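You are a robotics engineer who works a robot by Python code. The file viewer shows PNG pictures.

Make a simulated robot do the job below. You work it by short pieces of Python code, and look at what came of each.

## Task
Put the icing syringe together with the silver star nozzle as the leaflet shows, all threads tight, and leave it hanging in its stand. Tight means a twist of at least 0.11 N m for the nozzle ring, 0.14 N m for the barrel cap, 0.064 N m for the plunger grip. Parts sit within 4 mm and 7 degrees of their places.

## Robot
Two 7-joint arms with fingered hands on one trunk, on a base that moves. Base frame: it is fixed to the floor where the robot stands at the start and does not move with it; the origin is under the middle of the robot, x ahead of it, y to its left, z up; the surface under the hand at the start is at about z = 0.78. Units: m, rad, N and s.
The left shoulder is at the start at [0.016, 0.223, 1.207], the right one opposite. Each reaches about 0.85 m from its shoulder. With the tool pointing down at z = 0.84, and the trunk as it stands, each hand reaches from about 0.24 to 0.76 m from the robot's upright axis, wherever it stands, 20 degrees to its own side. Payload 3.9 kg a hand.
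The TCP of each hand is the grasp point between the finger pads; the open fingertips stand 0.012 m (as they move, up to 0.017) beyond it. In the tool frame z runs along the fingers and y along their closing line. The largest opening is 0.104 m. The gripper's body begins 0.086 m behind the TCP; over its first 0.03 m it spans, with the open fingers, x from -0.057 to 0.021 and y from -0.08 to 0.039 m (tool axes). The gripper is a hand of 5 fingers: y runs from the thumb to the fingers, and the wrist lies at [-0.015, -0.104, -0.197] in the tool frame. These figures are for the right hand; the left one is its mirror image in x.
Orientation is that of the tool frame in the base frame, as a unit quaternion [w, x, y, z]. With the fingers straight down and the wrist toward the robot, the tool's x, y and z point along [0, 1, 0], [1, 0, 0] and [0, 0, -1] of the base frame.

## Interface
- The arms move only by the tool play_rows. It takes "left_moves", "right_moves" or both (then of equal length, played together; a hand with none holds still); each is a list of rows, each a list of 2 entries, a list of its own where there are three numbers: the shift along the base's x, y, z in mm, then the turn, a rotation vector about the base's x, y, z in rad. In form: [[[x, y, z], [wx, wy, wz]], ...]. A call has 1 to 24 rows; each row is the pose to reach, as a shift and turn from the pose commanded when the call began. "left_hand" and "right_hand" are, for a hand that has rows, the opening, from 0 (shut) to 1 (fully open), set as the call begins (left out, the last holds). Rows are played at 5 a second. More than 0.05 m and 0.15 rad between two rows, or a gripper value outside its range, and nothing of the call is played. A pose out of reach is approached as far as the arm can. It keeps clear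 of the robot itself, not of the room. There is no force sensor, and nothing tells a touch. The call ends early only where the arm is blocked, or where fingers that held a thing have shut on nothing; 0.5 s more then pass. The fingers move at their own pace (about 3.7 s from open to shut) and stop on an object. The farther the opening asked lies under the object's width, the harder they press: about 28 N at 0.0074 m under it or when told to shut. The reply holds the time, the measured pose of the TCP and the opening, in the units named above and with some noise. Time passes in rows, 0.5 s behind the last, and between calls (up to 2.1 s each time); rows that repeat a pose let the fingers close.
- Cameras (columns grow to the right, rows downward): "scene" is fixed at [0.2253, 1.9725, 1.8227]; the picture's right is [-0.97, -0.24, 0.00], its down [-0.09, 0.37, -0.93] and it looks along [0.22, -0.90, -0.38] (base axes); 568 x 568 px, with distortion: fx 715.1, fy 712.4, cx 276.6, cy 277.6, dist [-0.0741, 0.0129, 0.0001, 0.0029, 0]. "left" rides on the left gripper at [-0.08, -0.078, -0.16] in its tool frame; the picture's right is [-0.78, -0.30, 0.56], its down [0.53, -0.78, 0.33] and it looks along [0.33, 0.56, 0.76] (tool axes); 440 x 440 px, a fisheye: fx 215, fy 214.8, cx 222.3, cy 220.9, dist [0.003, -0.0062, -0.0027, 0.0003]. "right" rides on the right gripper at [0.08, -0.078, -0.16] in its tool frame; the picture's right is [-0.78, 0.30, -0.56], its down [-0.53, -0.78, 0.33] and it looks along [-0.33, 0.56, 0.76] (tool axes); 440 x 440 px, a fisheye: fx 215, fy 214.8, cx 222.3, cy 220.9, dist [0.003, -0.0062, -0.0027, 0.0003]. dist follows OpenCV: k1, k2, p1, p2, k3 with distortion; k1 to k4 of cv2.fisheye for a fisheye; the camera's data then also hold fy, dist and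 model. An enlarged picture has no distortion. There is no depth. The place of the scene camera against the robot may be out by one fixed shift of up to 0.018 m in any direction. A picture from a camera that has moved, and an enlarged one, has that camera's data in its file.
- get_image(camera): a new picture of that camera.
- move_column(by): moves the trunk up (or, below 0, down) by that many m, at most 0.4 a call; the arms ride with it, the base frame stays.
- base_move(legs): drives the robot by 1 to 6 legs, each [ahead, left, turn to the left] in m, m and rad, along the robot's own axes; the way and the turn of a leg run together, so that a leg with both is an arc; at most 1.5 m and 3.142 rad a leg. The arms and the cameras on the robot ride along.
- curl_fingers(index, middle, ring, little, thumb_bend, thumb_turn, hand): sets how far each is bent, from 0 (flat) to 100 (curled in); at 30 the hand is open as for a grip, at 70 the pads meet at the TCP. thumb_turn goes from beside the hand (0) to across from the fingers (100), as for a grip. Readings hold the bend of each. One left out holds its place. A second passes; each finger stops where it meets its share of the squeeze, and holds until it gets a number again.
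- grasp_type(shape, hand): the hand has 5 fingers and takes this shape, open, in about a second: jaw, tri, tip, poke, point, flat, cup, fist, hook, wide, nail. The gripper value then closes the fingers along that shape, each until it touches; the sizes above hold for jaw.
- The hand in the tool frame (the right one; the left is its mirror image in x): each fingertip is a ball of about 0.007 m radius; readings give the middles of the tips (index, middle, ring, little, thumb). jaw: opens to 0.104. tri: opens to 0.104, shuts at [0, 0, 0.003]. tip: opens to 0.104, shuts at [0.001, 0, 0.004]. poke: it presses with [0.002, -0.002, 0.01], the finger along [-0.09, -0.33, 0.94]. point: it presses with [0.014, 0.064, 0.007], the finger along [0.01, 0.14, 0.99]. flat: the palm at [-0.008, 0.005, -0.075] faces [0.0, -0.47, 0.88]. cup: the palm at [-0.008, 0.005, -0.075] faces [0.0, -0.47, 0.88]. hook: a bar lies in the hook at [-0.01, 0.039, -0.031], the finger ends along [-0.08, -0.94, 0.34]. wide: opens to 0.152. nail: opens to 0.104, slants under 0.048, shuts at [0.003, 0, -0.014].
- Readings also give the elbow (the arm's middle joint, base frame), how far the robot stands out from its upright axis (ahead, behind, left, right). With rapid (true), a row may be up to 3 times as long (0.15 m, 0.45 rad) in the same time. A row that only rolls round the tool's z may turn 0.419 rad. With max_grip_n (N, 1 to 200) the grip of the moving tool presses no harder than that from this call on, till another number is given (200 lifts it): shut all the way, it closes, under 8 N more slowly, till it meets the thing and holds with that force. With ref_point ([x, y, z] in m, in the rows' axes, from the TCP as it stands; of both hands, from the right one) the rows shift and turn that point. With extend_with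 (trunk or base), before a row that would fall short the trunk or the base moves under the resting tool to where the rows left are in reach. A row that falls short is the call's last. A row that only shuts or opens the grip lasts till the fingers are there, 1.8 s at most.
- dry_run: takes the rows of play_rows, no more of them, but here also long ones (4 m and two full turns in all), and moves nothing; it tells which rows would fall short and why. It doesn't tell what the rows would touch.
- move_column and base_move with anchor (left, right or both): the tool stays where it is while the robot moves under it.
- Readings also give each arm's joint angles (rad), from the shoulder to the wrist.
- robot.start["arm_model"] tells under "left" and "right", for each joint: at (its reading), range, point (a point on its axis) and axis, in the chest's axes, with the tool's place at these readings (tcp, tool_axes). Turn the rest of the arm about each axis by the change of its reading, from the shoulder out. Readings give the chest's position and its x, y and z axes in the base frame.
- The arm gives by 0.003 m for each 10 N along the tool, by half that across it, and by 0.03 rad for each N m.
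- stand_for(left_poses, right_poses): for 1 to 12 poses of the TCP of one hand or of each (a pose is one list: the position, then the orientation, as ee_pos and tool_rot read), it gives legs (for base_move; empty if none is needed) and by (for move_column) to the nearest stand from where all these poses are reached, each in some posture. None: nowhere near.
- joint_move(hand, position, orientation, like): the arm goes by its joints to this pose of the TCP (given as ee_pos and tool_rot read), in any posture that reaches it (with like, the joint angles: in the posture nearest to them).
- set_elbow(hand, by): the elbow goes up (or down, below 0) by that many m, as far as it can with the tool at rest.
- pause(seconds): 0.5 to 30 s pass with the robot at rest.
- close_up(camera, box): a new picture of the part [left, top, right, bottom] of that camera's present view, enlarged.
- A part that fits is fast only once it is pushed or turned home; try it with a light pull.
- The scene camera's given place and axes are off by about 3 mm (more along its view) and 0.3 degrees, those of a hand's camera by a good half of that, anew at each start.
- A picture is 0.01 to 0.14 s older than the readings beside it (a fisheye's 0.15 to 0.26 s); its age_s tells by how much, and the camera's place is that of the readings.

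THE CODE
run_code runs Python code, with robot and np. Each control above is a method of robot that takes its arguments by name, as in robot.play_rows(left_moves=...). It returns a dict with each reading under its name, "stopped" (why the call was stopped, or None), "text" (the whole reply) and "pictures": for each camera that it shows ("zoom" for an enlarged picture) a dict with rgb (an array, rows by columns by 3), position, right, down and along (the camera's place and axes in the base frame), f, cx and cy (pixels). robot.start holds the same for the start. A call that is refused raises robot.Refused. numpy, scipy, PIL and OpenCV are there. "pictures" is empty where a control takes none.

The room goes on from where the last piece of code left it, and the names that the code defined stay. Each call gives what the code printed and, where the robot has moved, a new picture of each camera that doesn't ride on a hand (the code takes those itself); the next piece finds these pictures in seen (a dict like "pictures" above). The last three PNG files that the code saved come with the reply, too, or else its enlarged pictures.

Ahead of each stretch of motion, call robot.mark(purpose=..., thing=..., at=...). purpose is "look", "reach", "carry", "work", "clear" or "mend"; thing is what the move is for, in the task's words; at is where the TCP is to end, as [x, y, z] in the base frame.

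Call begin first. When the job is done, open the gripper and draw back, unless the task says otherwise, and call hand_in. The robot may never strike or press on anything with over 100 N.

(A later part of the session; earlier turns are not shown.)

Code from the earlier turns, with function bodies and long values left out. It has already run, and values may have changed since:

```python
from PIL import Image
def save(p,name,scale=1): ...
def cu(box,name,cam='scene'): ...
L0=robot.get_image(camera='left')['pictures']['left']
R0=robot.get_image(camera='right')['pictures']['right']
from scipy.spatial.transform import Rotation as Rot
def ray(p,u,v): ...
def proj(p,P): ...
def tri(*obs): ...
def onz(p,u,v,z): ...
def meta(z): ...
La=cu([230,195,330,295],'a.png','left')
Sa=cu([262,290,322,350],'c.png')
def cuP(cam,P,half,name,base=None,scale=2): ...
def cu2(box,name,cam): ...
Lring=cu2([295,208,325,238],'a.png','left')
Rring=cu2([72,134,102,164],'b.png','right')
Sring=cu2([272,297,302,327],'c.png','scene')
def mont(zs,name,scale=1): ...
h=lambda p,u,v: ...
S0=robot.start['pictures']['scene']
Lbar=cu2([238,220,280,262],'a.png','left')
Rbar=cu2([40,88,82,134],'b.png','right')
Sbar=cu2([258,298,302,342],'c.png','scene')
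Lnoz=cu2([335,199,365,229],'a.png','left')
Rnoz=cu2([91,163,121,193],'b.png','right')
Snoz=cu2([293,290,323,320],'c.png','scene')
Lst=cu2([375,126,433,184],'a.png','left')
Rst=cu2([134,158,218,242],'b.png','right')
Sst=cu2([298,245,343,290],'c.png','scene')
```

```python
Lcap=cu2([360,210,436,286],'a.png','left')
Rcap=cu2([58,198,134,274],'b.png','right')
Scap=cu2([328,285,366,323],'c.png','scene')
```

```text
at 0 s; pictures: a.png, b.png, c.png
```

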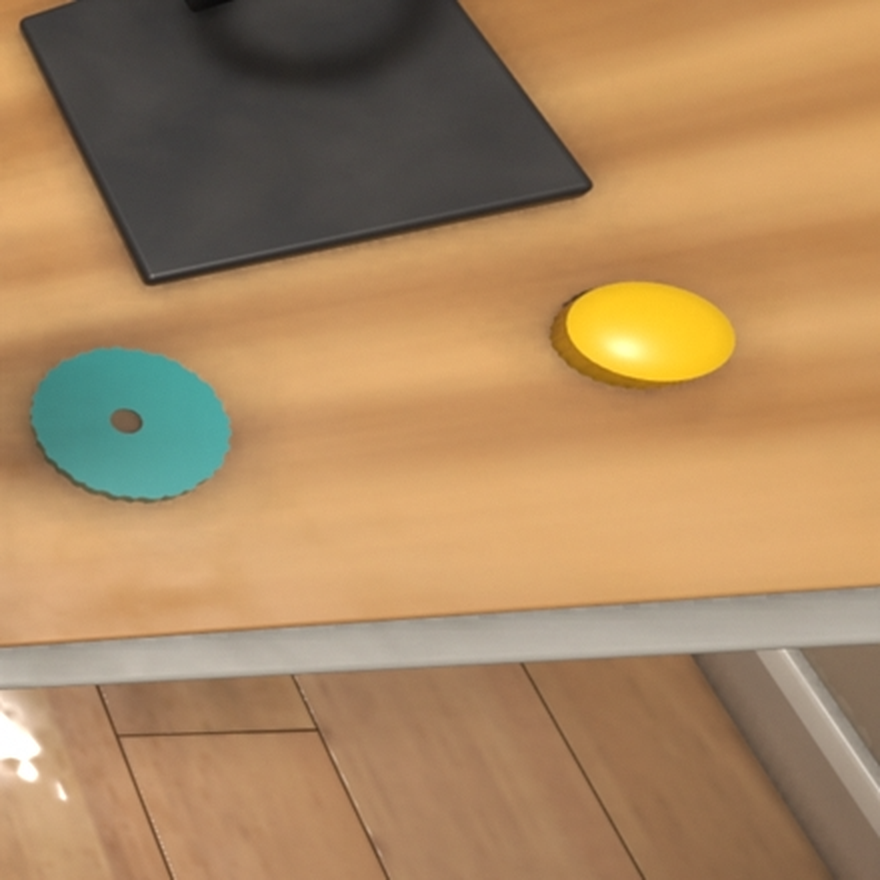

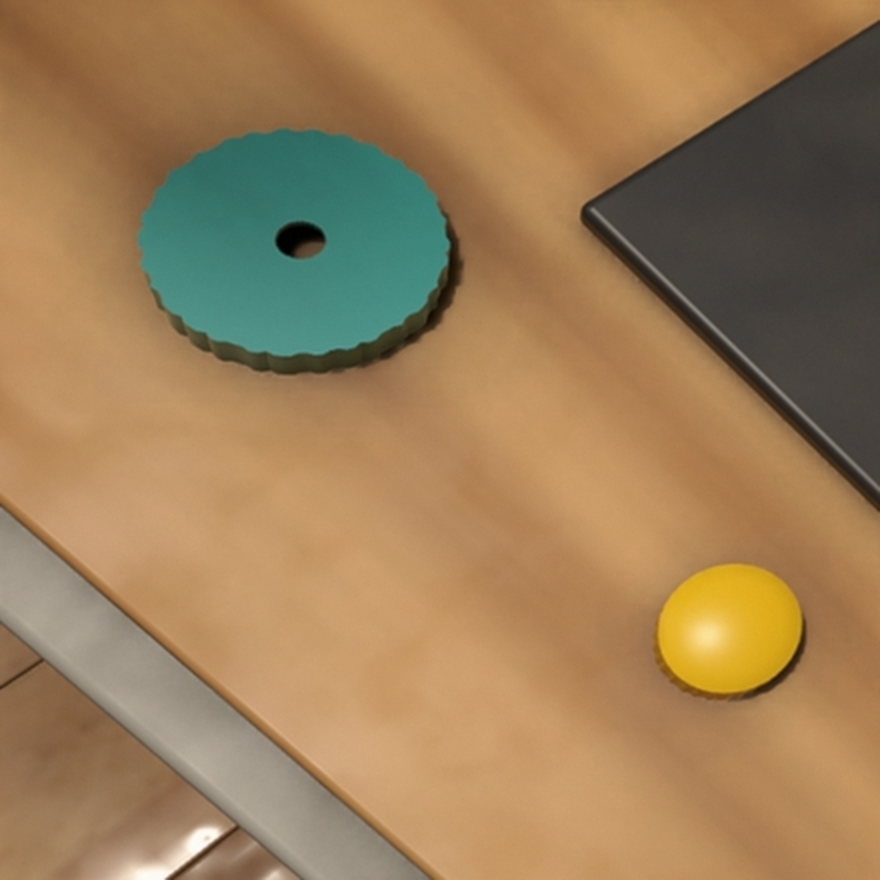

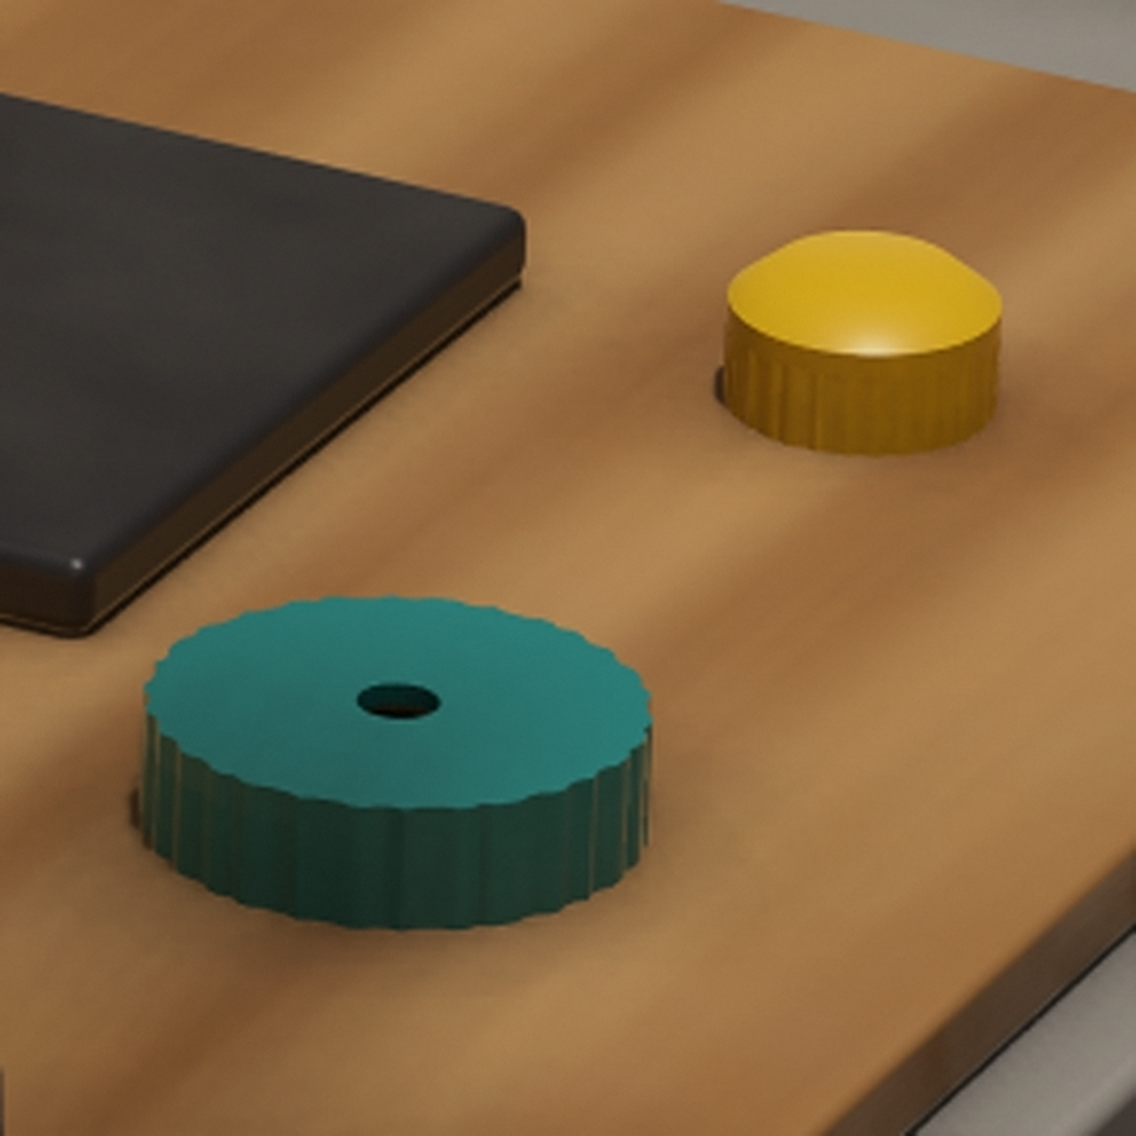

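```python
from scipy.optimize import least_squares
OBS=[]  # (cam, viewid, pic, u, v, name)
def add(cam,vid,p,name,u,v,s=2):
    OBS.append((cam,vid,meta(p),(u+.5)/s-.5,(v+.5)/s-.5,name))
for n,l,r_,s in [('ring',(Lring,432,441),(Rring,455,447),(Sring,734,672)),
  ('neck',(Lbar,238.5,304),(Rbar,420,265),(Sbar,549,113.5)),
  ('shoulder',(Lbar,334,363),(Rbar,456,389),(Sbar,549.5,328)),
  ('noztip',(Lnoz,400,384),(Rnoz,480,377),(Snoz,579,432)),
  ('stand',(Lst,314,553),(Rst,277,284),(Sst,694,204)),
  ('piston',None,(Rst,583,739),(Sst,527,888)),
  ('rodtip',(Lst,643,252),(Rst,810,577),None),
  ('cap',(Lcap,126,420.5),(Rcap,300.5,240),(Scap,398.5,701)),
  ('grip',(Lcap,648,332),(Rcap,730,628),(Scap,864,300)),
  ('basec1',(Lcap,150,277),(Rcap,589,211),(Scap,77,560)),
  ('post1',(Lst,146,400),(Rst,496,94),(Sst,261,146)),
  ('post2',(Lst,215,371),(Rst,547,153),(Sst,312,112)),
  ('purple',None,(Rbar,18,677),None)]:
    if l: add('left','L0',l[0],n,*l[1:])
    if r_: add('right','R0',r_[0],n,*r_[1:])
    if s: add('scene','S',s[0],n,*s[1:])
add('left','L0',La,'purple',159,355,1); add('scene','S',Sa,'purple',433,404,1)
add('left','L0',La,'blue',384,321,1); add('scene','S',Snoz,'blue',1090,964)
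CAL={'left':np.zeros(6),'right':np.zeros(6),'scene':np.zeros(6)}
def corr(p,cam,c=None,e=None):
    c=CAL[cam] if c is None else c
    if e is not None: c=c+e
    A=np.stack([p['right'],p['down'],p['along']],1)
    U,_,Vt=np.linalg.svd(A);A=U@Vt
    q=dict(p); q['position']=np.array(p['position'])+A@c[:3]
    B=A@Rot.from_rotvec(c[3:]).as_matrix()
    q['right'],q['down'],q['along']=B[:,0],B[:,1],B[:,2]
    return q
def pproj(p,P):
    P=np.atleast_2d(P)-p['position']; zc=P@p['along']
    return np.stack([p['cx']+p['f']*(P@p['right'])/zc,p['cy']+p['f']*(P@p['down'])/zc],1)
EXTRA=[]
def BA(verbose=True):
    names=sorted({o[5] for o in OBS}); names=[n for n in names if sum(o[5]==n for o in OBS)>1]
    vids=sorted({o[1] for o in OBS if o[0]!='scene'})
    X0=[tri(*[(corr(o[2],o[0]),o[3],o[4]) for o in OBS if o[5]==n])[0] for n in names]
    x0=np.concatenate([CAL['left'],CAL['right'],CAL['scene'],np.zeros(6*len(vids))]+X0)
    def un(x):
        C={'left':x[:6],'right':x[6:12],'scene':x[12:18]}
        E={v:x[18+6*i:24+6*i] for i,v in enumerate(vids)}
        k=18+6*len(vids)
        return C,E,{n:x[k+3*i:k+3*i+3] for i,n in enumerate(names)}
    def f(x):
        C,E,P=un(x);r=[]
        for cam,vid,p,u,v,n in OBS:
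            if n not in P: continue
            q=corr(p,cam,C[cam],E.get(vid))
            r+=list((pproj(q,P[n])[0]-[u,v])/1.0)
        for cam in('left','right'): r+=list(C[cam]/np.array([.0015]*3+[.0025]*3))
        r+=list(C['scene']/np.array([.010]*3+[.004]*3))
        for v in vids: r+=list(E[v]/np.array([.0002]*3+[.0005]*3))
        r+=list((P['neck'][:2]-P['shoulder'][:2])/.0003)
        for g in EXTRA: r+=list(g(C,E,P))
        return np.array(r)
    s=least_squares(f,x0,x_scale=1e-3)
    C,E,P=un(s.x)
    cov=np.linalg.inv(s.jac.T@s.jac); sd=un(np.sqrt(np.diag(cov)))[2]
    for k in C: CAL[k]=C[k].copy()
    if verbose:
        print('cost',s.cost,len(s.fun)-len(x0))
        for k in C: print(k,C[k]*1000)
        for n in P: print(n,P[n],sd[n]*1000)
    return P,E,s
P,E,s=BA(); print(s.fun[:2*len(OBS)].round(1))
```

```text
cost 14.728531407706923 38
left [-0.6609  1.3074  0.5649 -1.884  -0.9938  0.2824]
right [ 1.6136 -0.1428  0.4055 -2.3416  2.392   2.2278]
scene [14.3563  5.4734  2.9215 -2.1824 -0.9075  1.9232]
basec1 [ 0.5583 -0.2363  0.8004] [1.4872 1.4063 2.3463]
blue [ 0.5479 -0.0736  0.8232] [1.4635 1.4826 2.26  ]
cap [ 0.515  -0.1948  0.806 ] [1.4134 1.3631 2.3035]
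grip [ 0.4795 -0.3226  0.804 ] [1.4005 1.5045 2.3616]
neck [0.6777 0.0184 0.9059] [1.7046 1.6229 2.0089]
noztip [ 0.6277 -0.1952  0.8235] [1.6021 1.3513 2.2642]
piston [ 0.634  -0.4268  0.8034] [1.7329 1.8888 2.5173]
post1 [ 0.6545 -0.3186  0.9564] [1.6595 1.4163 1.8826]
post2 [ 0.6499 -0.3318  0.957 ] [1.6537 1.4454 1.8884]
purple [0.5822 0.0414 0.8233] [1.547  1.7096 2.2743]
ring [ 0.6618 -0.1034  0.8063] [1.696  1.4307 2.3249]
rodtip [ 0.6334 -0.4261  0.9172] [1.8137 1.8449 2.3302]
shoulder [0.6776 0.0183 0.8773] [1.712  1.6293 2.1036]
stand [ 0.5914 -0.3064  0.9576] [1.4875 1.3592 1.8506]
[-1.2  0.5  0.7  0.4  0.4 -0.2  0.7  0.7 -0.1 -0.2 -0.3 -0.3 -0.3 -0.1  0.7 -0.5  0.1  0.3  0.4 -0.1 -0.6  0.2 -0.6 -0.1 -1.2 -0.2  0.9 -0.2  1.1  0.2  0.
 -0.1  0.   0.   0.2  0.8  0.6 -0.4  0.5  0.6 -0.4  0.6 -0.6 -0.1 -0.  -0.2 -0.3  0.6 -0.2 -0.1  1.   0.1  0.  -1.   0.1  0.2  0.4 -0.7 -0.8  0.3 -0.4 -0.1
  0.5 -0.3 -0.5 -0.1 -0.3  0.1 -0.1 -0.2  0.4 -0.1 -0.1  0.1 -0.8 -1.4  0.7  0.2]
at 0 s; pictures: none, as the robot has not moved
```

```python
def rz(p,cam,xy,u,v,s=2):
    # silhouette point: on the vertical plane through the axis, across the view
    q=corr(p,cam); o,d=ray(q,(u+.5)/s-.5,(v+.5)/s-.5)
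    n=np.array([xy[0]-o[0],xy[1]-o[1],0]);n/=np.linalg.norm(n)
    t=((np.array([xy[0],xy[1],0])-o)@n)/(d@n);X=o+t*d
    side=np.array([n[1],-n[0],0])
    return round(float((X-np.array([xy[0],xy[1],0]))@side*1000),2),round(float(X[2]),4)
def fz(p,cam,xy,r,u,v,s=2):
    # point on the near side of a cylinder radius r
    q=corr(p,cam); o,d=ray(q,(u+.5)/s-.5,(v+.5)/s-.5)
    oo=o[:2]-xy[:2];a=d[:2]@d[:2];b=2*oo@d[:2];c=oo@oo-r*r
    t=(-b-np.sqrt(b*b-4*a*c))/(2*a);return round(float((o+t*d)[2]),4)
B=P['neck']
for n,u,v in [('spigL',492,140),('spigR',607,140),('thrL',457,175),('thrR',642,175),('neckL',461,232),('neckR',637,232),('shL',363,328),('shR',736,328),('flL',309,830),('flR',787,830),('mouthL',360,965),('mouthR',737,965)]: print(n,rz(Sbar,'scene',B,u,v))
print('neck top',fz(Sbar,'scene',B,.0065,549,168),'neck base',fz(Sbar,'scene',B,.010,549,272),'sh',fz(Sbar,'scene',B,.0222,549,408),'fl top',fz(Sbar,'scene',B,.029,549,936),'fl bot',fz(Sbar,'scene',B,.029,549,965),'bottom',fz(Sbar,'scene',B,.022,549,1052))
print('ring',[rz(Sring,'scene',P['ring'],u,v) for u,v in[(582,672),(886,672),(632,680),(836,680),(620,672),(848,672)]],fz(Sring,'scene',P['ring'],.0165,734,738),fz(Sring,'scene',P['ring'],.0165,734,861))
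print('noz',[rz(Snoz,'scene',P['noztip'],u,v) for u,v in[(528,432),(630,432),(497,675),(652,675),(482,678),(667,678)]],fz(Snoz,'scene',P['noztip'],.0102,575,717),fz(Snoz,'scene',P['noztip'],.0102,575,732))
print('stand',[rz(Sst,'scene',P['stand'],u,v) for u,v in[(475,204),(914,204),(523,215),(865,215),(508,204),(880,204)]],fz(Sst,'scene',P['stand'],.030,694,280),fz(Sst,'scene',P['stand'],.030,694,378))
print('piston',[rz(Sst,'scene',P['piston'],u,v) for u,v in[(398,888),(657,888),(500,870),(553,870),(512,380),(567,380)]],fz(Sst,'scene',P['piston'],.0188,527,937),fz(Sst,'scene',P['piston'],.0188,527,1003))
print('cap',[rz(Scap,'scene',P['cap'],u,v) for u,v in[(144,701),(653,701),(357,701),(440,701)]],fz(Scap,'scene',P['cap'],.0285,398,808),fz(Scap,'scene',P['cap'],.0285,398,930))
print('grip',[rz(Scap,'scene',P['grip'],u,v) for u,v in[(727,300),(1002,300),(800,245),(930,245)]],fz(Scap,'scene',P['grip'],.016,864,355),fz(Scap,'scene',P['grip'],.016,864,454))
Lc=corr(L0,'left');Rc=corr(R0,'right');Sc=corr(S0,'scene')
print('board corners',[onz(Sc,u,v,.792) for u,v in[(216,332),(315,359),(388,293),(300,274)]])
print('table',[onz(Sc,u,v,.78) for u,v in[(268,256),(406,284),(272,410)]])
print('leaflet bottom',[onz(Sc,u,v,.78) for u,v in[(226,321),(146,374)]], tri((Sc,186.5,239.5),(Lc,208.5,90.5),(Rc,188,32.5)), tri((Sc,95.5,282),(Lc,117.5,158.5)))
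print('stand base',[onz(Rc,u/2,v/2,.800) for u,v in[(207,424),(276,497),(347,432)]],onz(Lc,725/2,362/2,.8))
print('rod thread',tri(h(corr(Lst,'left'),624,281),h(corr(Rst,'right'),793,590)))
print('peg',onz(corr(La,'left'),279,344,.796))
```

```text
spigL (-6.77, 0.9023)
spigR (7.03, 0.9023)
thrL (-10.98, 0.8977)
thrR (11.24, 0.8976)
neckL (-10.52, 0.8901)
neckR (10.65, 0.8901)
shL (-22.37, 0.8774)
shR (22.59, 0.8774)
flL (-29.26, 0.8099)
flR (29.02, 0.8098)
mouthL (-23.13, 0.7915)
mouthR (22.98, 0.7914)
neck top 0.9016 neck base 0.8895 sh 0.8772 fl top 0.8102 fl bot 0.8063 bottom 0.7909
ring [(-16.65, 0.8061), (16.45, 0.8064), (-11.2, 0.8052), (11.02, 0.8054), (-12.51, 0.8062), (12.32, 0.8064)] 0.8062 0.7915
noz [(-5.58, 0.8234), (5.84, 0.8236), (-8.65, 0.7933), (8.79, 0.7936), (-10.34, 0.7929), (10.48, 0.7933)] 0.793 0.7912
stand [(-30.17, 0.9569), (29.63, 0.9584), (-23.58, 0.9554), (23.01, 0.9566), (-25.66, 0.957), (25.0, 0.9583)] 0.9579 0.9437
piston [(-18.86, 0.803), (18.97, 0.8039), (-4.01, 0.8062), (3.73, 0.8064), (-3.8, 0.883), (4.14, 0.8832)] 0.8036 0.7931
cap [(-28.39, 0.8048), (28.6, 0.8072), (-4.5, 0.8058), (4.79, 0.8062)] 0.8061 0.7911
grip [(-15.94, 0.8032), (16.15, 0.8048), (-7.69, 0.8107), (7.46, 0.8114)] 0.804 0.7914
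board corners [array([0.878 , 0.0433, 0.792 ]), array([0.5396, 0.1437, 0.792 ]), array([ 0.3771, -0.3934,  0.792 ]), array([ 0.7196, -0.4977,  0.792 ])]
table [array([ 0.8937, -0.6887,  0.78  ]), array([ 0.3219, -0.5205,  0.78  ]), array([0.6014, 0.4202, 0.78  ])]
leaflet bottom [array([ 0.8787, -0.0643,  0.78  ]), array([0.9985, 0.3239, 0.78  ])] (array([ 1.0149, -0.096 ,  1.045 ]), [0.4, 0.92, 0.84]) (array([1.1401, 0.3018, 1.0447]), [0.31, 0.31])
stand base [array([ 0.5564, -0.2382,  0.8   ]), array([ 0.5285, -0.3455,  0.8   ]), array([ 0.6455, -0.3823,  0.8   ])] [ 0.6779 -0.2734  0.8   ]
rod thread (array([ 0.6338, -0.4264,  0.9084]), [0.22, 0.22])
peg [ 0.5649 -0.0168  0.796 ]
at 0 s; pictures: none, as the robot has not moved
```

```python
AM=robot.start['arm_model']
ST=robot.start
def rodr(a,t):
    K=np.array([[0,-a[2],a[1]],[a[2],0,-a[0]],[-a[1],a[0],0]]);return np.eye(3)+np.sin(t)*K+(1-np.cos(t))*K@K
AMn={k:dict(at=np.array(v['at']),rng=np.array(v['range']),pt=np.array(v['point']),ax=np.array(v['axis'])/np.linalg.norm(v['axis'],axis=1)[:,None],tcp=np.array(v['tcp']),R=Rot.from_matrix(np.array(v['tool_axes']).T).as_matrix()) for k,v in AM.items()}
def chest(st): return np.array(st['chest position']),Rot.from_matrix(np.array(st['chest axes']).T).as_matrix()
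CH0=chest(ST)
def fk(hand,q,ch):
    m=AMn[hand];R=ch[1].copy();t=ch[0].copy();pts=[];axs=[]
    for i in range(7):
        p=R@m['pt'][i]+t;a=R@m['ax'][i];pts.append(p);axs.append(a)
        Q=rodr(a,q[i]-m['at'][i]);R=Q@R;t=Q@(t-p)+p
    return R@m['tcp']+t,R@m['R'],np.array(pts),np.array(axs)
def ik(hand,p,R,q0,ch,it=60,w=0.05):
    m=AMn[hand];q=np.array(q0,float);lo,hi=m['rng'].T;mid=(lo+hi)/2;hr=(hi-lo)/2
    for k in range(it):
        x,Rx,pts,axs=fk(hand,q,ch)
        e=np.r_[p-x,0.3*Rot.from_matrix(R@Rx.T).as_rotvec()]
        J=np.vstack([np.cross(axs,x-pts).T,0.3*axs.T])
        Ji=J.T@np.linalg.inv(J@J.T+1e-4*np.eye(6))
        s=(q-mid)/hr
        dq=Ji@e+(np.eye(7)-Ji@J)@(-w*(s**5*3+0.1*s))*(k<it-5)
        dq*=min(1,0.3/max(np.abs(dq).max(),1e-9))
        q=np.clip(q+dq,lo,hi)
    x,Rx,pts,axs=fk(hand,q,ch)
    err=np.linalg.norm(np.r_[p-x,0.3*Rot.from_matrix(R@Rx.T).as_rotvec()])
    return q,err,np.minimum(q-lo,hi-q).min(),pts
def Rz(d): return Rot.from_euler('z',d,degrees=True).as_matrix()
def Rx(d): return Rot.from_euler('x',d,degrees=True).as_matrix()
def Ry(d): return Rot.from_euler('y',d,degrees=True).as_matrix()
RD=np.array([[0,1,0],[1,0,0],[0,0,-1.]]).T
def down(yaw): return Rz(yaw)@RD
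def frame(z,y):
    z=np.array(z,float);z/=np.linalg.norm(z);y=np.array(y,float);y-=z*(y@z);y/=np.linalg.norm(y);return np.stack([np.cross(y,z),y,z],1)
def sideL(az,pitch=0): # left hand, index up, fingers along azimuth az, pitched down
    return Rz(az)@Ry(pitch)@frame([1,0,0],[0,1,0])
def chB(x,y,hd,dz=0): return Rz(hd)@CH0[0]+[x,y,dz],Rz(hd)@CH0[1]
qL=np.array(ST['left_joint angles']);qR=np.array(ST['right_joint angles'])
print(fk('left',qL,CH0)[0],fk('right',qR,CH0)[0],fk('left',qL,CH0)[2])
x,R_,pts,axs=fk('right',qR,CH0);print((pts[4:]-x)@R_,axs[4:]@R_)
def yawrange(hand,p,ch,q0):
    out={}
    q,e,m,_=ik(hand,np.array(p),down(40 if hand=='right' else -40),q0,ch,150)
    y0=40 if hand=='right' else -40
    for sg in(1,-1):
        qq=q
        for k in range(0,25):
            qq,e,m,_=ik(hand,np.array(p),down(y0+sg*10*k),qq,ch,25)
            if e>1e-3 or m<0.03: break
        out[sg]=y0+sg*10*(k-1)
    return out[-1],out[1]
for b in[(0,0,0,0),(0,0,-17,0),(0,-0.1,-10,0),(0.05,-0.1,-17,0),(0.08,0,-17,0)]:
    ch=chB(*b);print(b,[yawrange('right',p,ch,qR) for p in[(.678,.018,.9),(.591,-.306,.975),(.591,-.306,1.02)]])
zz=cu2([295,135,425,265],'a.png','scene')
```

```text
[ 0.5383 -0.0247  1.1291] [ 0.4629 -0.3867  1.0953] [[ 0.0161  0.1532  1.2068]
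 [ 0.0161  0.2227  1.2068]
 [ 0.113   0.2308  1.1927]
 [ 0.3422  0.233   1.1704]
 [ 0.3847  0.1574  1.2177]
 [ 0.4341 -0.01    1.3264]
 [ 0.4671 -0.0099  1.2824]]
[[-0.0412 -0.1991 -0.0166]
 [-0.0151 -0.1045 -0.1972]
 [-0.0151 -0.0713 -0.1532]] [[ 0.1272  0.4606 -0.8784]
 [-0.9901  0.1122 -0.0846]
 [-0.      0.6018  0.7987]]
(0, 0, 0, 0) [(-20, 40), (-130, 90), (-110, 90)]
(0, 0, -17, 0) [(50, 30), (-90, 60), (-90, 60)]
(0, -0.1, -10, 0) [(50, 30), (-100, 80), (-100, 80)]
(0.05, -0.1, -17, 0) [(50, 30), (-110, 100), (-110, 100)]
(0.08, 0, -17, 0) [(-10, 50), (-120, 100), (-120, 100)]
at 0 s; pictures: a.png
```

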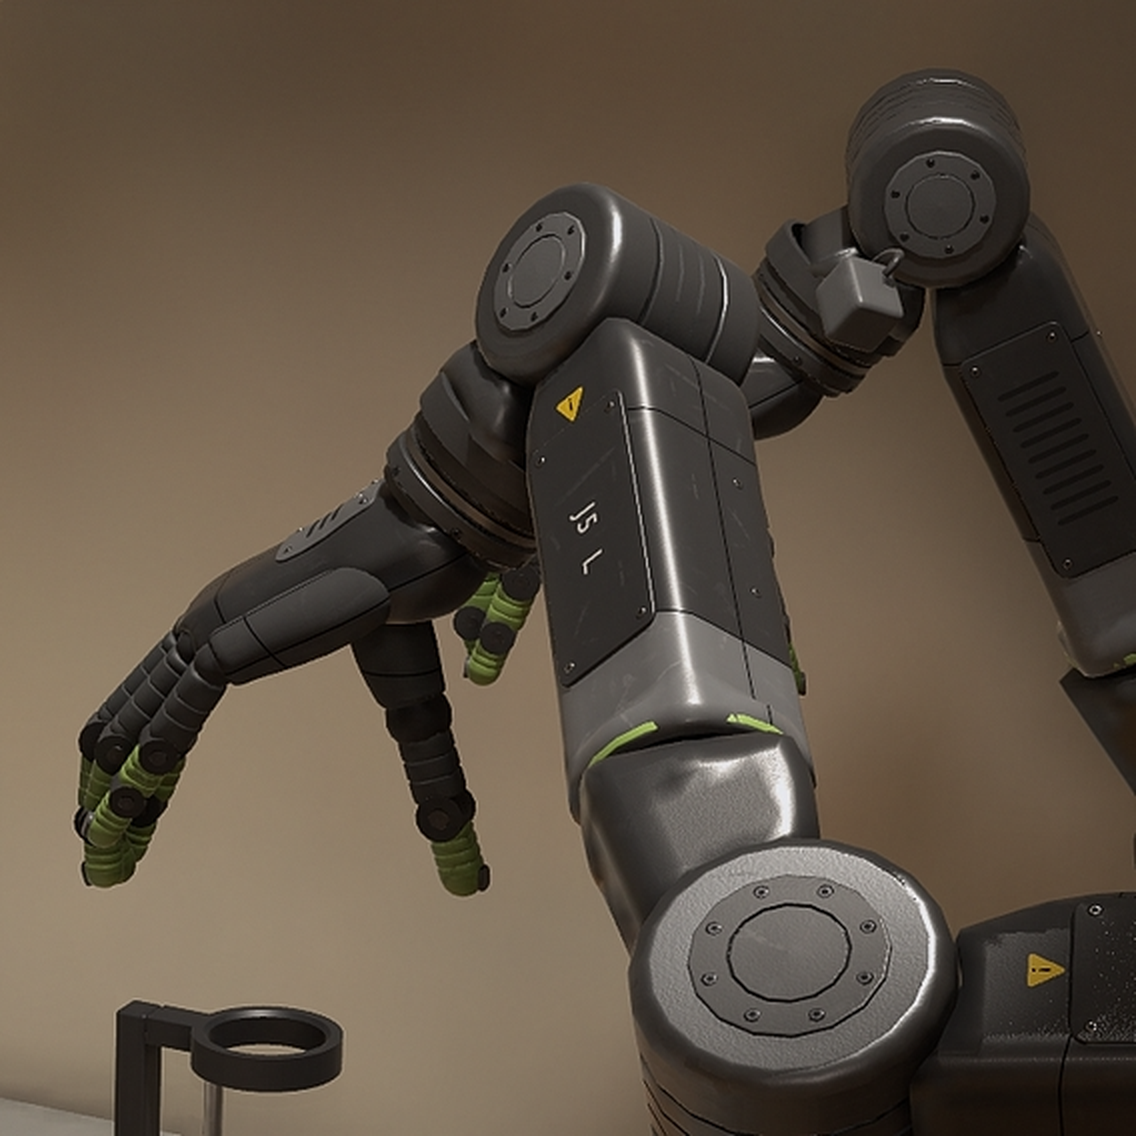

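```python
Sw=cu2([340,340,480,480],'a.png','scene')
Sw2=cu2([230,200,420,390],'b.png','scene')
print('base front',[onz(Lc,u/2,v/2,z) for u,v in[(745,670),(660,715),(632,790),(815,695)] for z in (.2,.3)])
print('base R',[onz(Rc,u/2,v/2,z) for u,v in[(5,550),(80,595),(118,680)] for z in (.2,.3)])
print('table corner',tri((Sc,268,256),(Lc,803/2,160/2)), onz(Rc,345/2,726/2,.78), onz(Lc,803/2,160/2,.78),onz(Lc,520/2,262/2,.78))
```

```text
base front [array([ 0.2503, -0.1197,  0.2   ]), array([ 0.2698, -0.1185,  0.3   ]), array([0.2435, 0.1063, 0.2   ]), array([0.2636, 0.0867, 0.3   ]), array([0.0717, 0.238 , 0.2   ]), array([0.1076, 0.2062, 0.3   ]), array([ 0.0935, -0.2528,  0.2   ]), array([ 0.1274, -0.2394,  0.3   ])]
base R [array([0.2223, 0.1353, 0.2   ]), array([0.2378, 0.0932, 0.3   ]), array([ 0.2527, -0.0866,  0.2   ]), array([ 0.2654, -0.1076,  0.3   ]), array([ 0.1254, -0.2458,  0.2   ]), array([ 0.1501, -0.2517,  0.3   ])]
table corner (array([ 0.8969, -0.7024,  0.7743]), [0.42, 0.42]) [ 0.3264 -0.5262  0.78  ] [ 0.8916 -0.6955  0.78  ] [ 1.0617 -0.1428  0.78  ]
at 0 s; pictures: a.png, b.png
```

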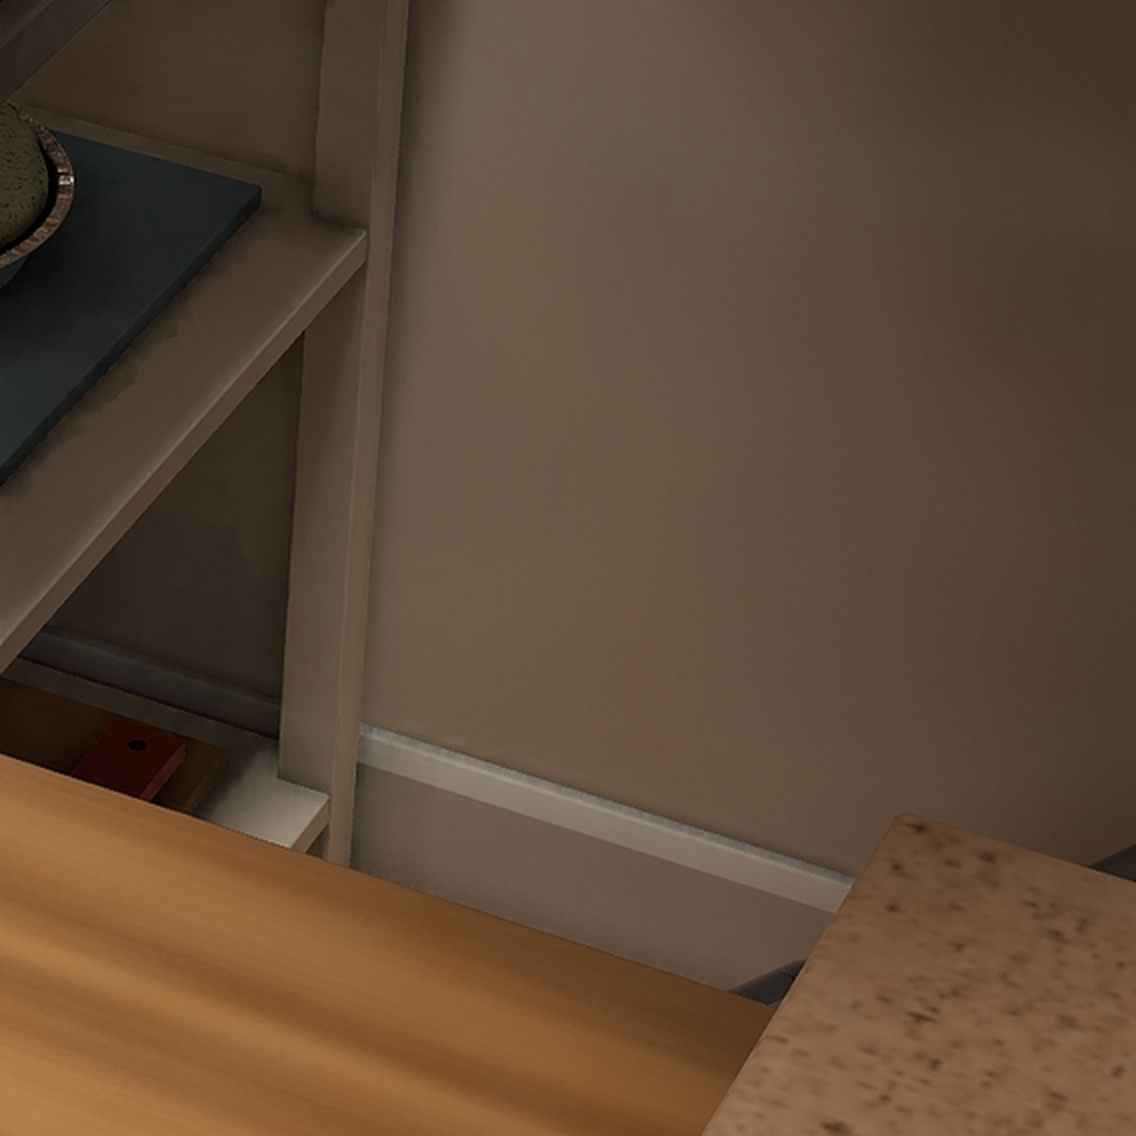

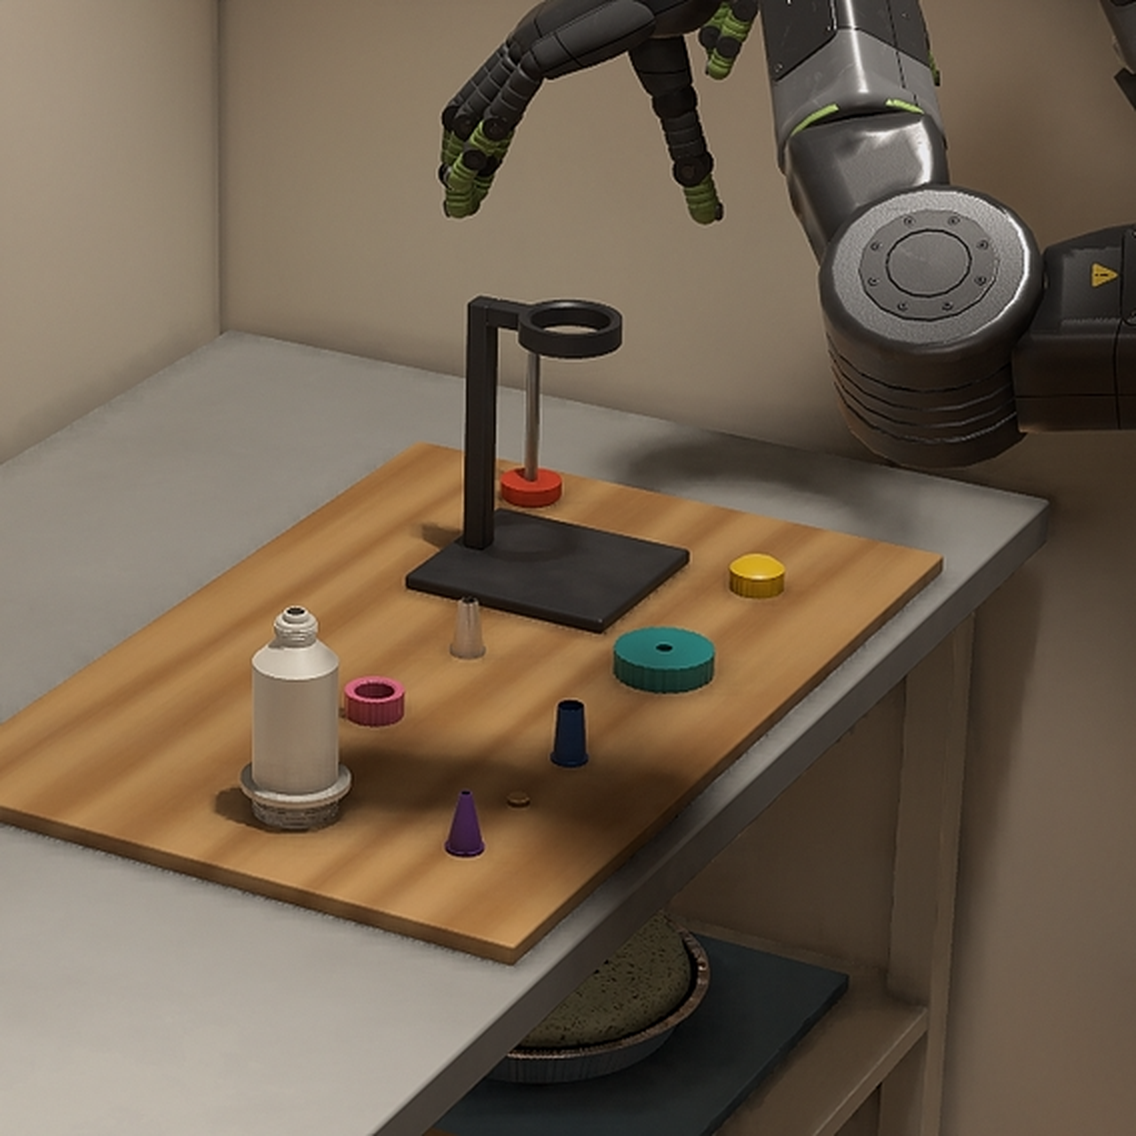

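```python
TB=Rz(16.8)
def plane(p,a,b):
    o,d1=ray(p,*a);_,d2=ray(p,*b);n=np.cross(d1,d2);return n/np.linalg.norm(n),o
n1,o1=plane(corr(Sw2,'scene'),(109,5),(110,160))
n2,o2=plane(Rc,(640/2,388/2),(870/2,262/2))
c=np.linalg.solve(np.array([n1,n2,[0,0,1]]),[n1@o1,n2@o2,1.0]);print('corner',c,TB@c)
print('floor line',[TB@onz(Rc,u/2,v/2,0) for u,v in[(245,660),(132,793)]],[TB@onz(corr(Lcap,'left'),u/2,v/2,0) for u,v in[(693,655),(835,879)]])
print('elbow',TB@np.array(ST['right_elbow']))
for n in P: print(n,TB@P[n])
print('table front',TB@onz(Rc,345/2,726/2,.78),TB@onz(Lc,530/2,635/2,.78))
print('counter', [TB@onz(Sc,u,v,z) for u,v in[(77,348),(434,462)] for z in(.8,.9,1.0)], TB@tri((Sc,77,348),(Lc,272/2,376/2))[0])
zz=cu2([50,300,160,410],'a.png','right')
```

```text
corner [ 0.9099 -0.7284  1.    ] [ 1.0816 -0.4343  1.    ]
floor line [array([ 0.4459, -0.4218,  0.    ]), array([-0.122 , -0.4243,  0.    ])] [array([ 0.44  , -0.4196,  0.    ]), array([ 0.2942, -0.4191,  0.    ])]
elbow [ 0.3209 -0.3516  1.0315]
basec1 [ 0.6027 -0.0648  0.8004]
blue [0.5458 0.0879 0.8232]
cap [ 0.5493 -0.0377  0.806 ]
grip [ 0.5522 -0.1702  0.804 ]
neck [0.6435 0.2134 0.9059]
noztip [ 0.6573 -0.0055  0.8235]
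piston [ 0.7303 -0.2254  0.8034]
post1 [ 0.7186 -0.1158  0.9564]
post2 [ 0.7181 -0.1298  0.957 ]
purple [0.5454 0.2079 0.8233]
ring [0.6635 0.0923 0.8063]
rodtip [ 0.7295 -0.2249  0.9172]
shoulder [0.6433 0.2134 0.8773]
stand [ 0.6548 -0.1224  0.9576]
table front [ 0.4645 -0.4095  0.78  ] [0.4639 0.247  0.78  ]
counter [array([1.1212, 0.6111, 0.8   ]), array([0.9748, 0.7424, 0.9   ]), array([0.8285, 0.8737, 1.    ]), array([0.0052, 0.6036, 0.8   ]), array([-0.0314,  0.7356,  0.9   ]), array([-0.068 ,  0.8676,  1.    ])] [1.0015 0.7179 0.8806]
at 0 s; pictures: a.png
```

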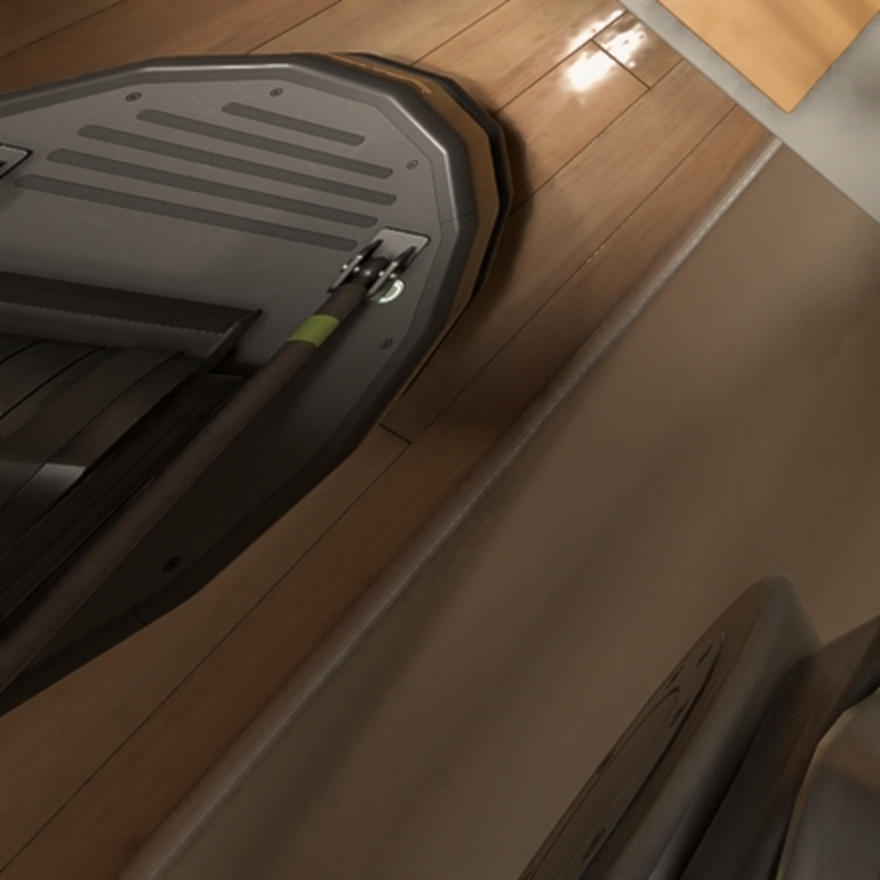

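```python
r=robot.dry_run(right_moves=[[[100,150,-100],[0,0,0.5]],[[150,300,-150],[0,0,2.5]]]);print(r['text'],r.keys())
BT=TB.T
def sweep(hand,p,ch,q0,y0,Rf=down,step=10,n=26,mm=0.08):
    q,e,m,pts=ik(hand,np.array(p),Rf(y0),q0,ch,120)
    if e>1e-3: return None
    out={};el=pts[3][1]
    for sg in(1,-1):
        qq=q
        for k in range(0,n):
            qq,e,m,pts=ik(hand,np.array(p),Rf(y0+sg*step*k),qq,ch,20)
            if e>1e-3 or m<mm: break
            el=min(el,pts[3][1])
        out[sg]=y0+sg*step*(k-1)
    return out[-1],out[1],round(el,2)
qLs=np.array([0.8,0.2,-0.6,1.2,-0.5,-0.5,0.5])
import time
t0=time.time()
for b in[(0.10,0.12,0),(0.10,0.18,0),(0.10,0.18,-12),(0.10,0.24,-15),(0.12,0.2,-20)]:
    ch=chB(*b);print(b)
    print('  R',[sweep('right',p,ch,qR,10) for p in[(.643,.213,.9),(.655,-.122,.975),(.655,-.122,1.1),(.73,-.225,.9),(.552,-.17,.805)]])
    print('  L',[sweep('left',p,ch,qLs,-70,lambda a:sideL(a,pt)) for p,pt in[((.643,.213,.85),15),((.655,-.122,.92),5),((.655,-.122,.995),5)]],sweep('left',(.6635,.092,.805),ch,qL,-10))
print(time.time()-t0)
```

```text
right hand would fall short: row 2 (row 2: the arm is stretched; short by 0.049 m and 0.593 rad; no clear posture reaches the last pose from here; it does with the base 0.1 m ahead and 0.0 to the left and the trunk moved by -0.15; it does with the tool turned by [0.07, -0.524, 0.0] rad about the base axes; with extend_with the robot looks for a place from which the rows are in reach)
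right fingertips at the last pose, as now bent (base frame): [[0.563, -0.057, 0.941], [0.572, -0.043, 0.94], [0.582, -0.029, 0.944], [0.593, -0.018, 0.963], [0.66, -0.122, 0.942]] dict_keys(['stopped', 'text', 'right hand would fall short', 'right fingertips at the last pose, as now bent (base frame)', 'pictures'])
(0.1, 0.12, 0)
  R [(-40, 110, np.float64(-0.13)), (-110, 120, np.float64(-0.34)), (-90, 110, np.float64(-0.35)), (-100, 60, np.float64(-0.29)), (-110, 190, np.float64(-0.36))]
  L [(-120, -40, np.float64(0.26)), None, (-110, -70, np.float64(0.24))] (-90, 50, np.float64(0.25))
(0.1, 0.18, 0)
  R [(-70, 120, np.float64(-0.12)), (-120, 120, np.float64(-0.3)), (-100, 100, np.float64(-0.31)), (-100, 50, np.float64(-0.24)), (-200, 180, np.float64(-0.31))]
  L [(-120, -50, np.float64(0.34)), None, None] (-80, 30, np.float64(0.29))
(0.1, 0.18, -12)
  R [(-30, 90, np.float64(-0.09)), (-110, 90, np.float64(-0.27)), (-100, 80, np.float64(-0.28)), (-70, 20, np.float64(-0.2)), (-180, 130, np.float64(-0.28))]
  L [(-130, -50, np.float64(0.35)), None, (-120, -70, np.float64(0.26))] (-110, 60, np.float64(0.24))
(0.1, 0.24, -15)
  R [(-50, 90, np.float64(-0.07)), (-110, 70, np.float64(-0.21)), (-100, 70, np.float64(-0.22)), None, (-150, 90, np.float64(-0.21))]
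  L [(-130, -50, np.float64(0.36)), None, (-60, -80, np.float64(0.28))] (-100, 40, np.float64(0.29))
(0.12, 0.2, -20)
  R [(-20, 80, np.float64(-0.08)), (-110, 80, np.float64(-0.24)), (-100, 70, np.float64(-0.25)), (-60, 10, np.float64(-0.16)), (-130, 110, np.float64(-0.25))]
  L [(-140, -50, np.float64(0.35)), (-60, -80, np.float64(0.24)), (-130, -50, np.float64(0.24))] (-130, 80, np.float64(0.22))
3.660202980041504
at 0 s; pictures: scene
```

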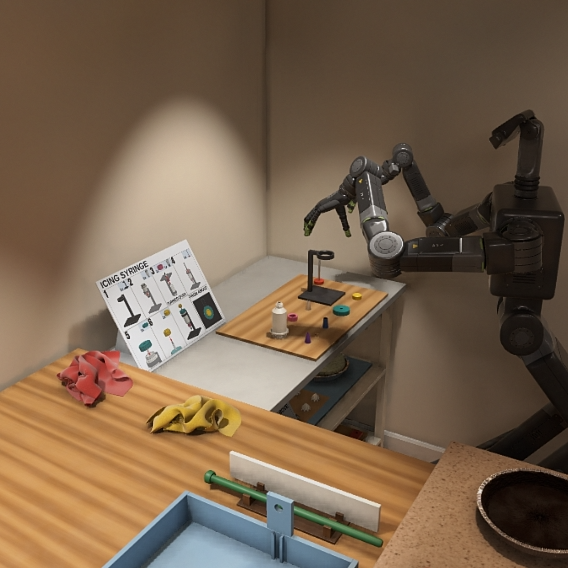

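```python
def sw(*a,**k):
    r=sweep(*a,**k); return None if r is None else (r[0],r[1],float(r[2]))
for b in[(0.11,0.15,-5,-.1),(0.11,0.15,-12,-.1),(0.11,0.15,-12,-.15),(0.11,0.18,-12,-.1),(0.11,0.12,-8,-.1),(0.11,0.15,-20,-.1)]:
    ch=chB(*b);print(b)
    print('  R',[sw('right',p,ch,qR,10) for p in[(.643,.213,.9),(.655,-.122,.975),(.655,-.122,1.12),(.73,-.225,.9),(.552,-.17,.805)]])
    print('  L',[sw('left',p,ch,qLs,-70,lambda a:sideL(a,pt)) for p,pt in[((.643,.213,.85),15),((.655,-.122,.92),5),((.655,-.122,.995),5)]],sw('left',(.6635,.092,.805),ch,qL,-10))
def pose(p,R):
    q=Rot.from_matrix(BT@R).as_quat();return [float(v) for v in BT@np.array(p)]+[float(q[3]),float(q[0]),float(q[1]),float(q[2])]
r=robot.stand_for(right_poses=[pose((.643,.213,.9),down(90)),pose((.643,.213,.9),down(-40)),pose((.655,-.122,.975),down(60)),pose((.655,-.122,.975),down(-80)),pose((.73,-.225,.9),down(0))],left_poses=[pose((.655,-.122,.92),sideL(-55,5)),pose((.643,.213,.85),sideL(-80,15)),pose((.6635,.092,.805),down(-20))]);print(r['text'])
```

```text
(0.11, 0.15, -5, -0.1)
  R [(-50, 110, -0.13), (-100, 110, -0.32), (-80, 90, -0.3), (-100, 50, -0.29), (-120, 170, -0.36)]
  L [(-140, 20, 0.25), (-120, -70, 0.26), (-130, -60, 0.24)] (-120, 70, 0.25)
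(0.11, 0.15, -12, -0.1)
  R [(-20, 90, -0.11), (-100, 100, -0.31), (-80, 80, -0.29), (-80, 40, -0.26), (-130, 150, -0.35)]
  L [(-150, 20, 0.24), (-130, -50, 0.22), (-130, -50, 0.22)] (-140, 90, 0.22)
(0.11, 0.15, -12, -0.15)
  R [(-20, 90, -0.11), (-90, 90, -0.3), (-70, 70, -0.27), (-80, 40, -0.27), (-130, 140, -0.36)]
  L [(-150, 20, 0.24), (-130, -50, 0.22), (-130, -50, 0.21)] (-140, 80, 0.25)
(0.11, 0.18, -12, -0.1)
  R [(-40, 100, -0.11), (-100, 90, -0.29), (-80, 70, -0.27), (-80, 30, -0.23), (-130, 140, -0.32)]
  L [(-150, 20, 0.26), (-120, -60, 0.25), (-130, -60, 0.25)] (-130, 80, 0.23)
(0.11, 0.12, -8, -0.1)
  R [(-20, 100, -0.13), (-100, 110, -0.34), (-80, 90, -0.32), (-90, 50, -0.3), (-120, 170, -0.38)]
  L [(-140, 20, 0.23), (-130, -50, 0.21), (-130, -50, 0.21)] (-130, 90, 0.22)
(0.11, 0.15, -20, -0.1)
  R [(0, 70, -0.09), (-100, 80, -0.28), (-80, 60, -0.26), (-60, 20, -0.22), (-140, 130, -0.33)]
  L [(-150, 30, 0.21), (-140, -40, 0.2), (-140, -40, 0.19)] (-160, 90, 0.25)
legs: [[0.075, 0.075, 0.0], [0.0, 0.0, -0.262]]
by: -0.2
at 0 s; pictures: scene
```

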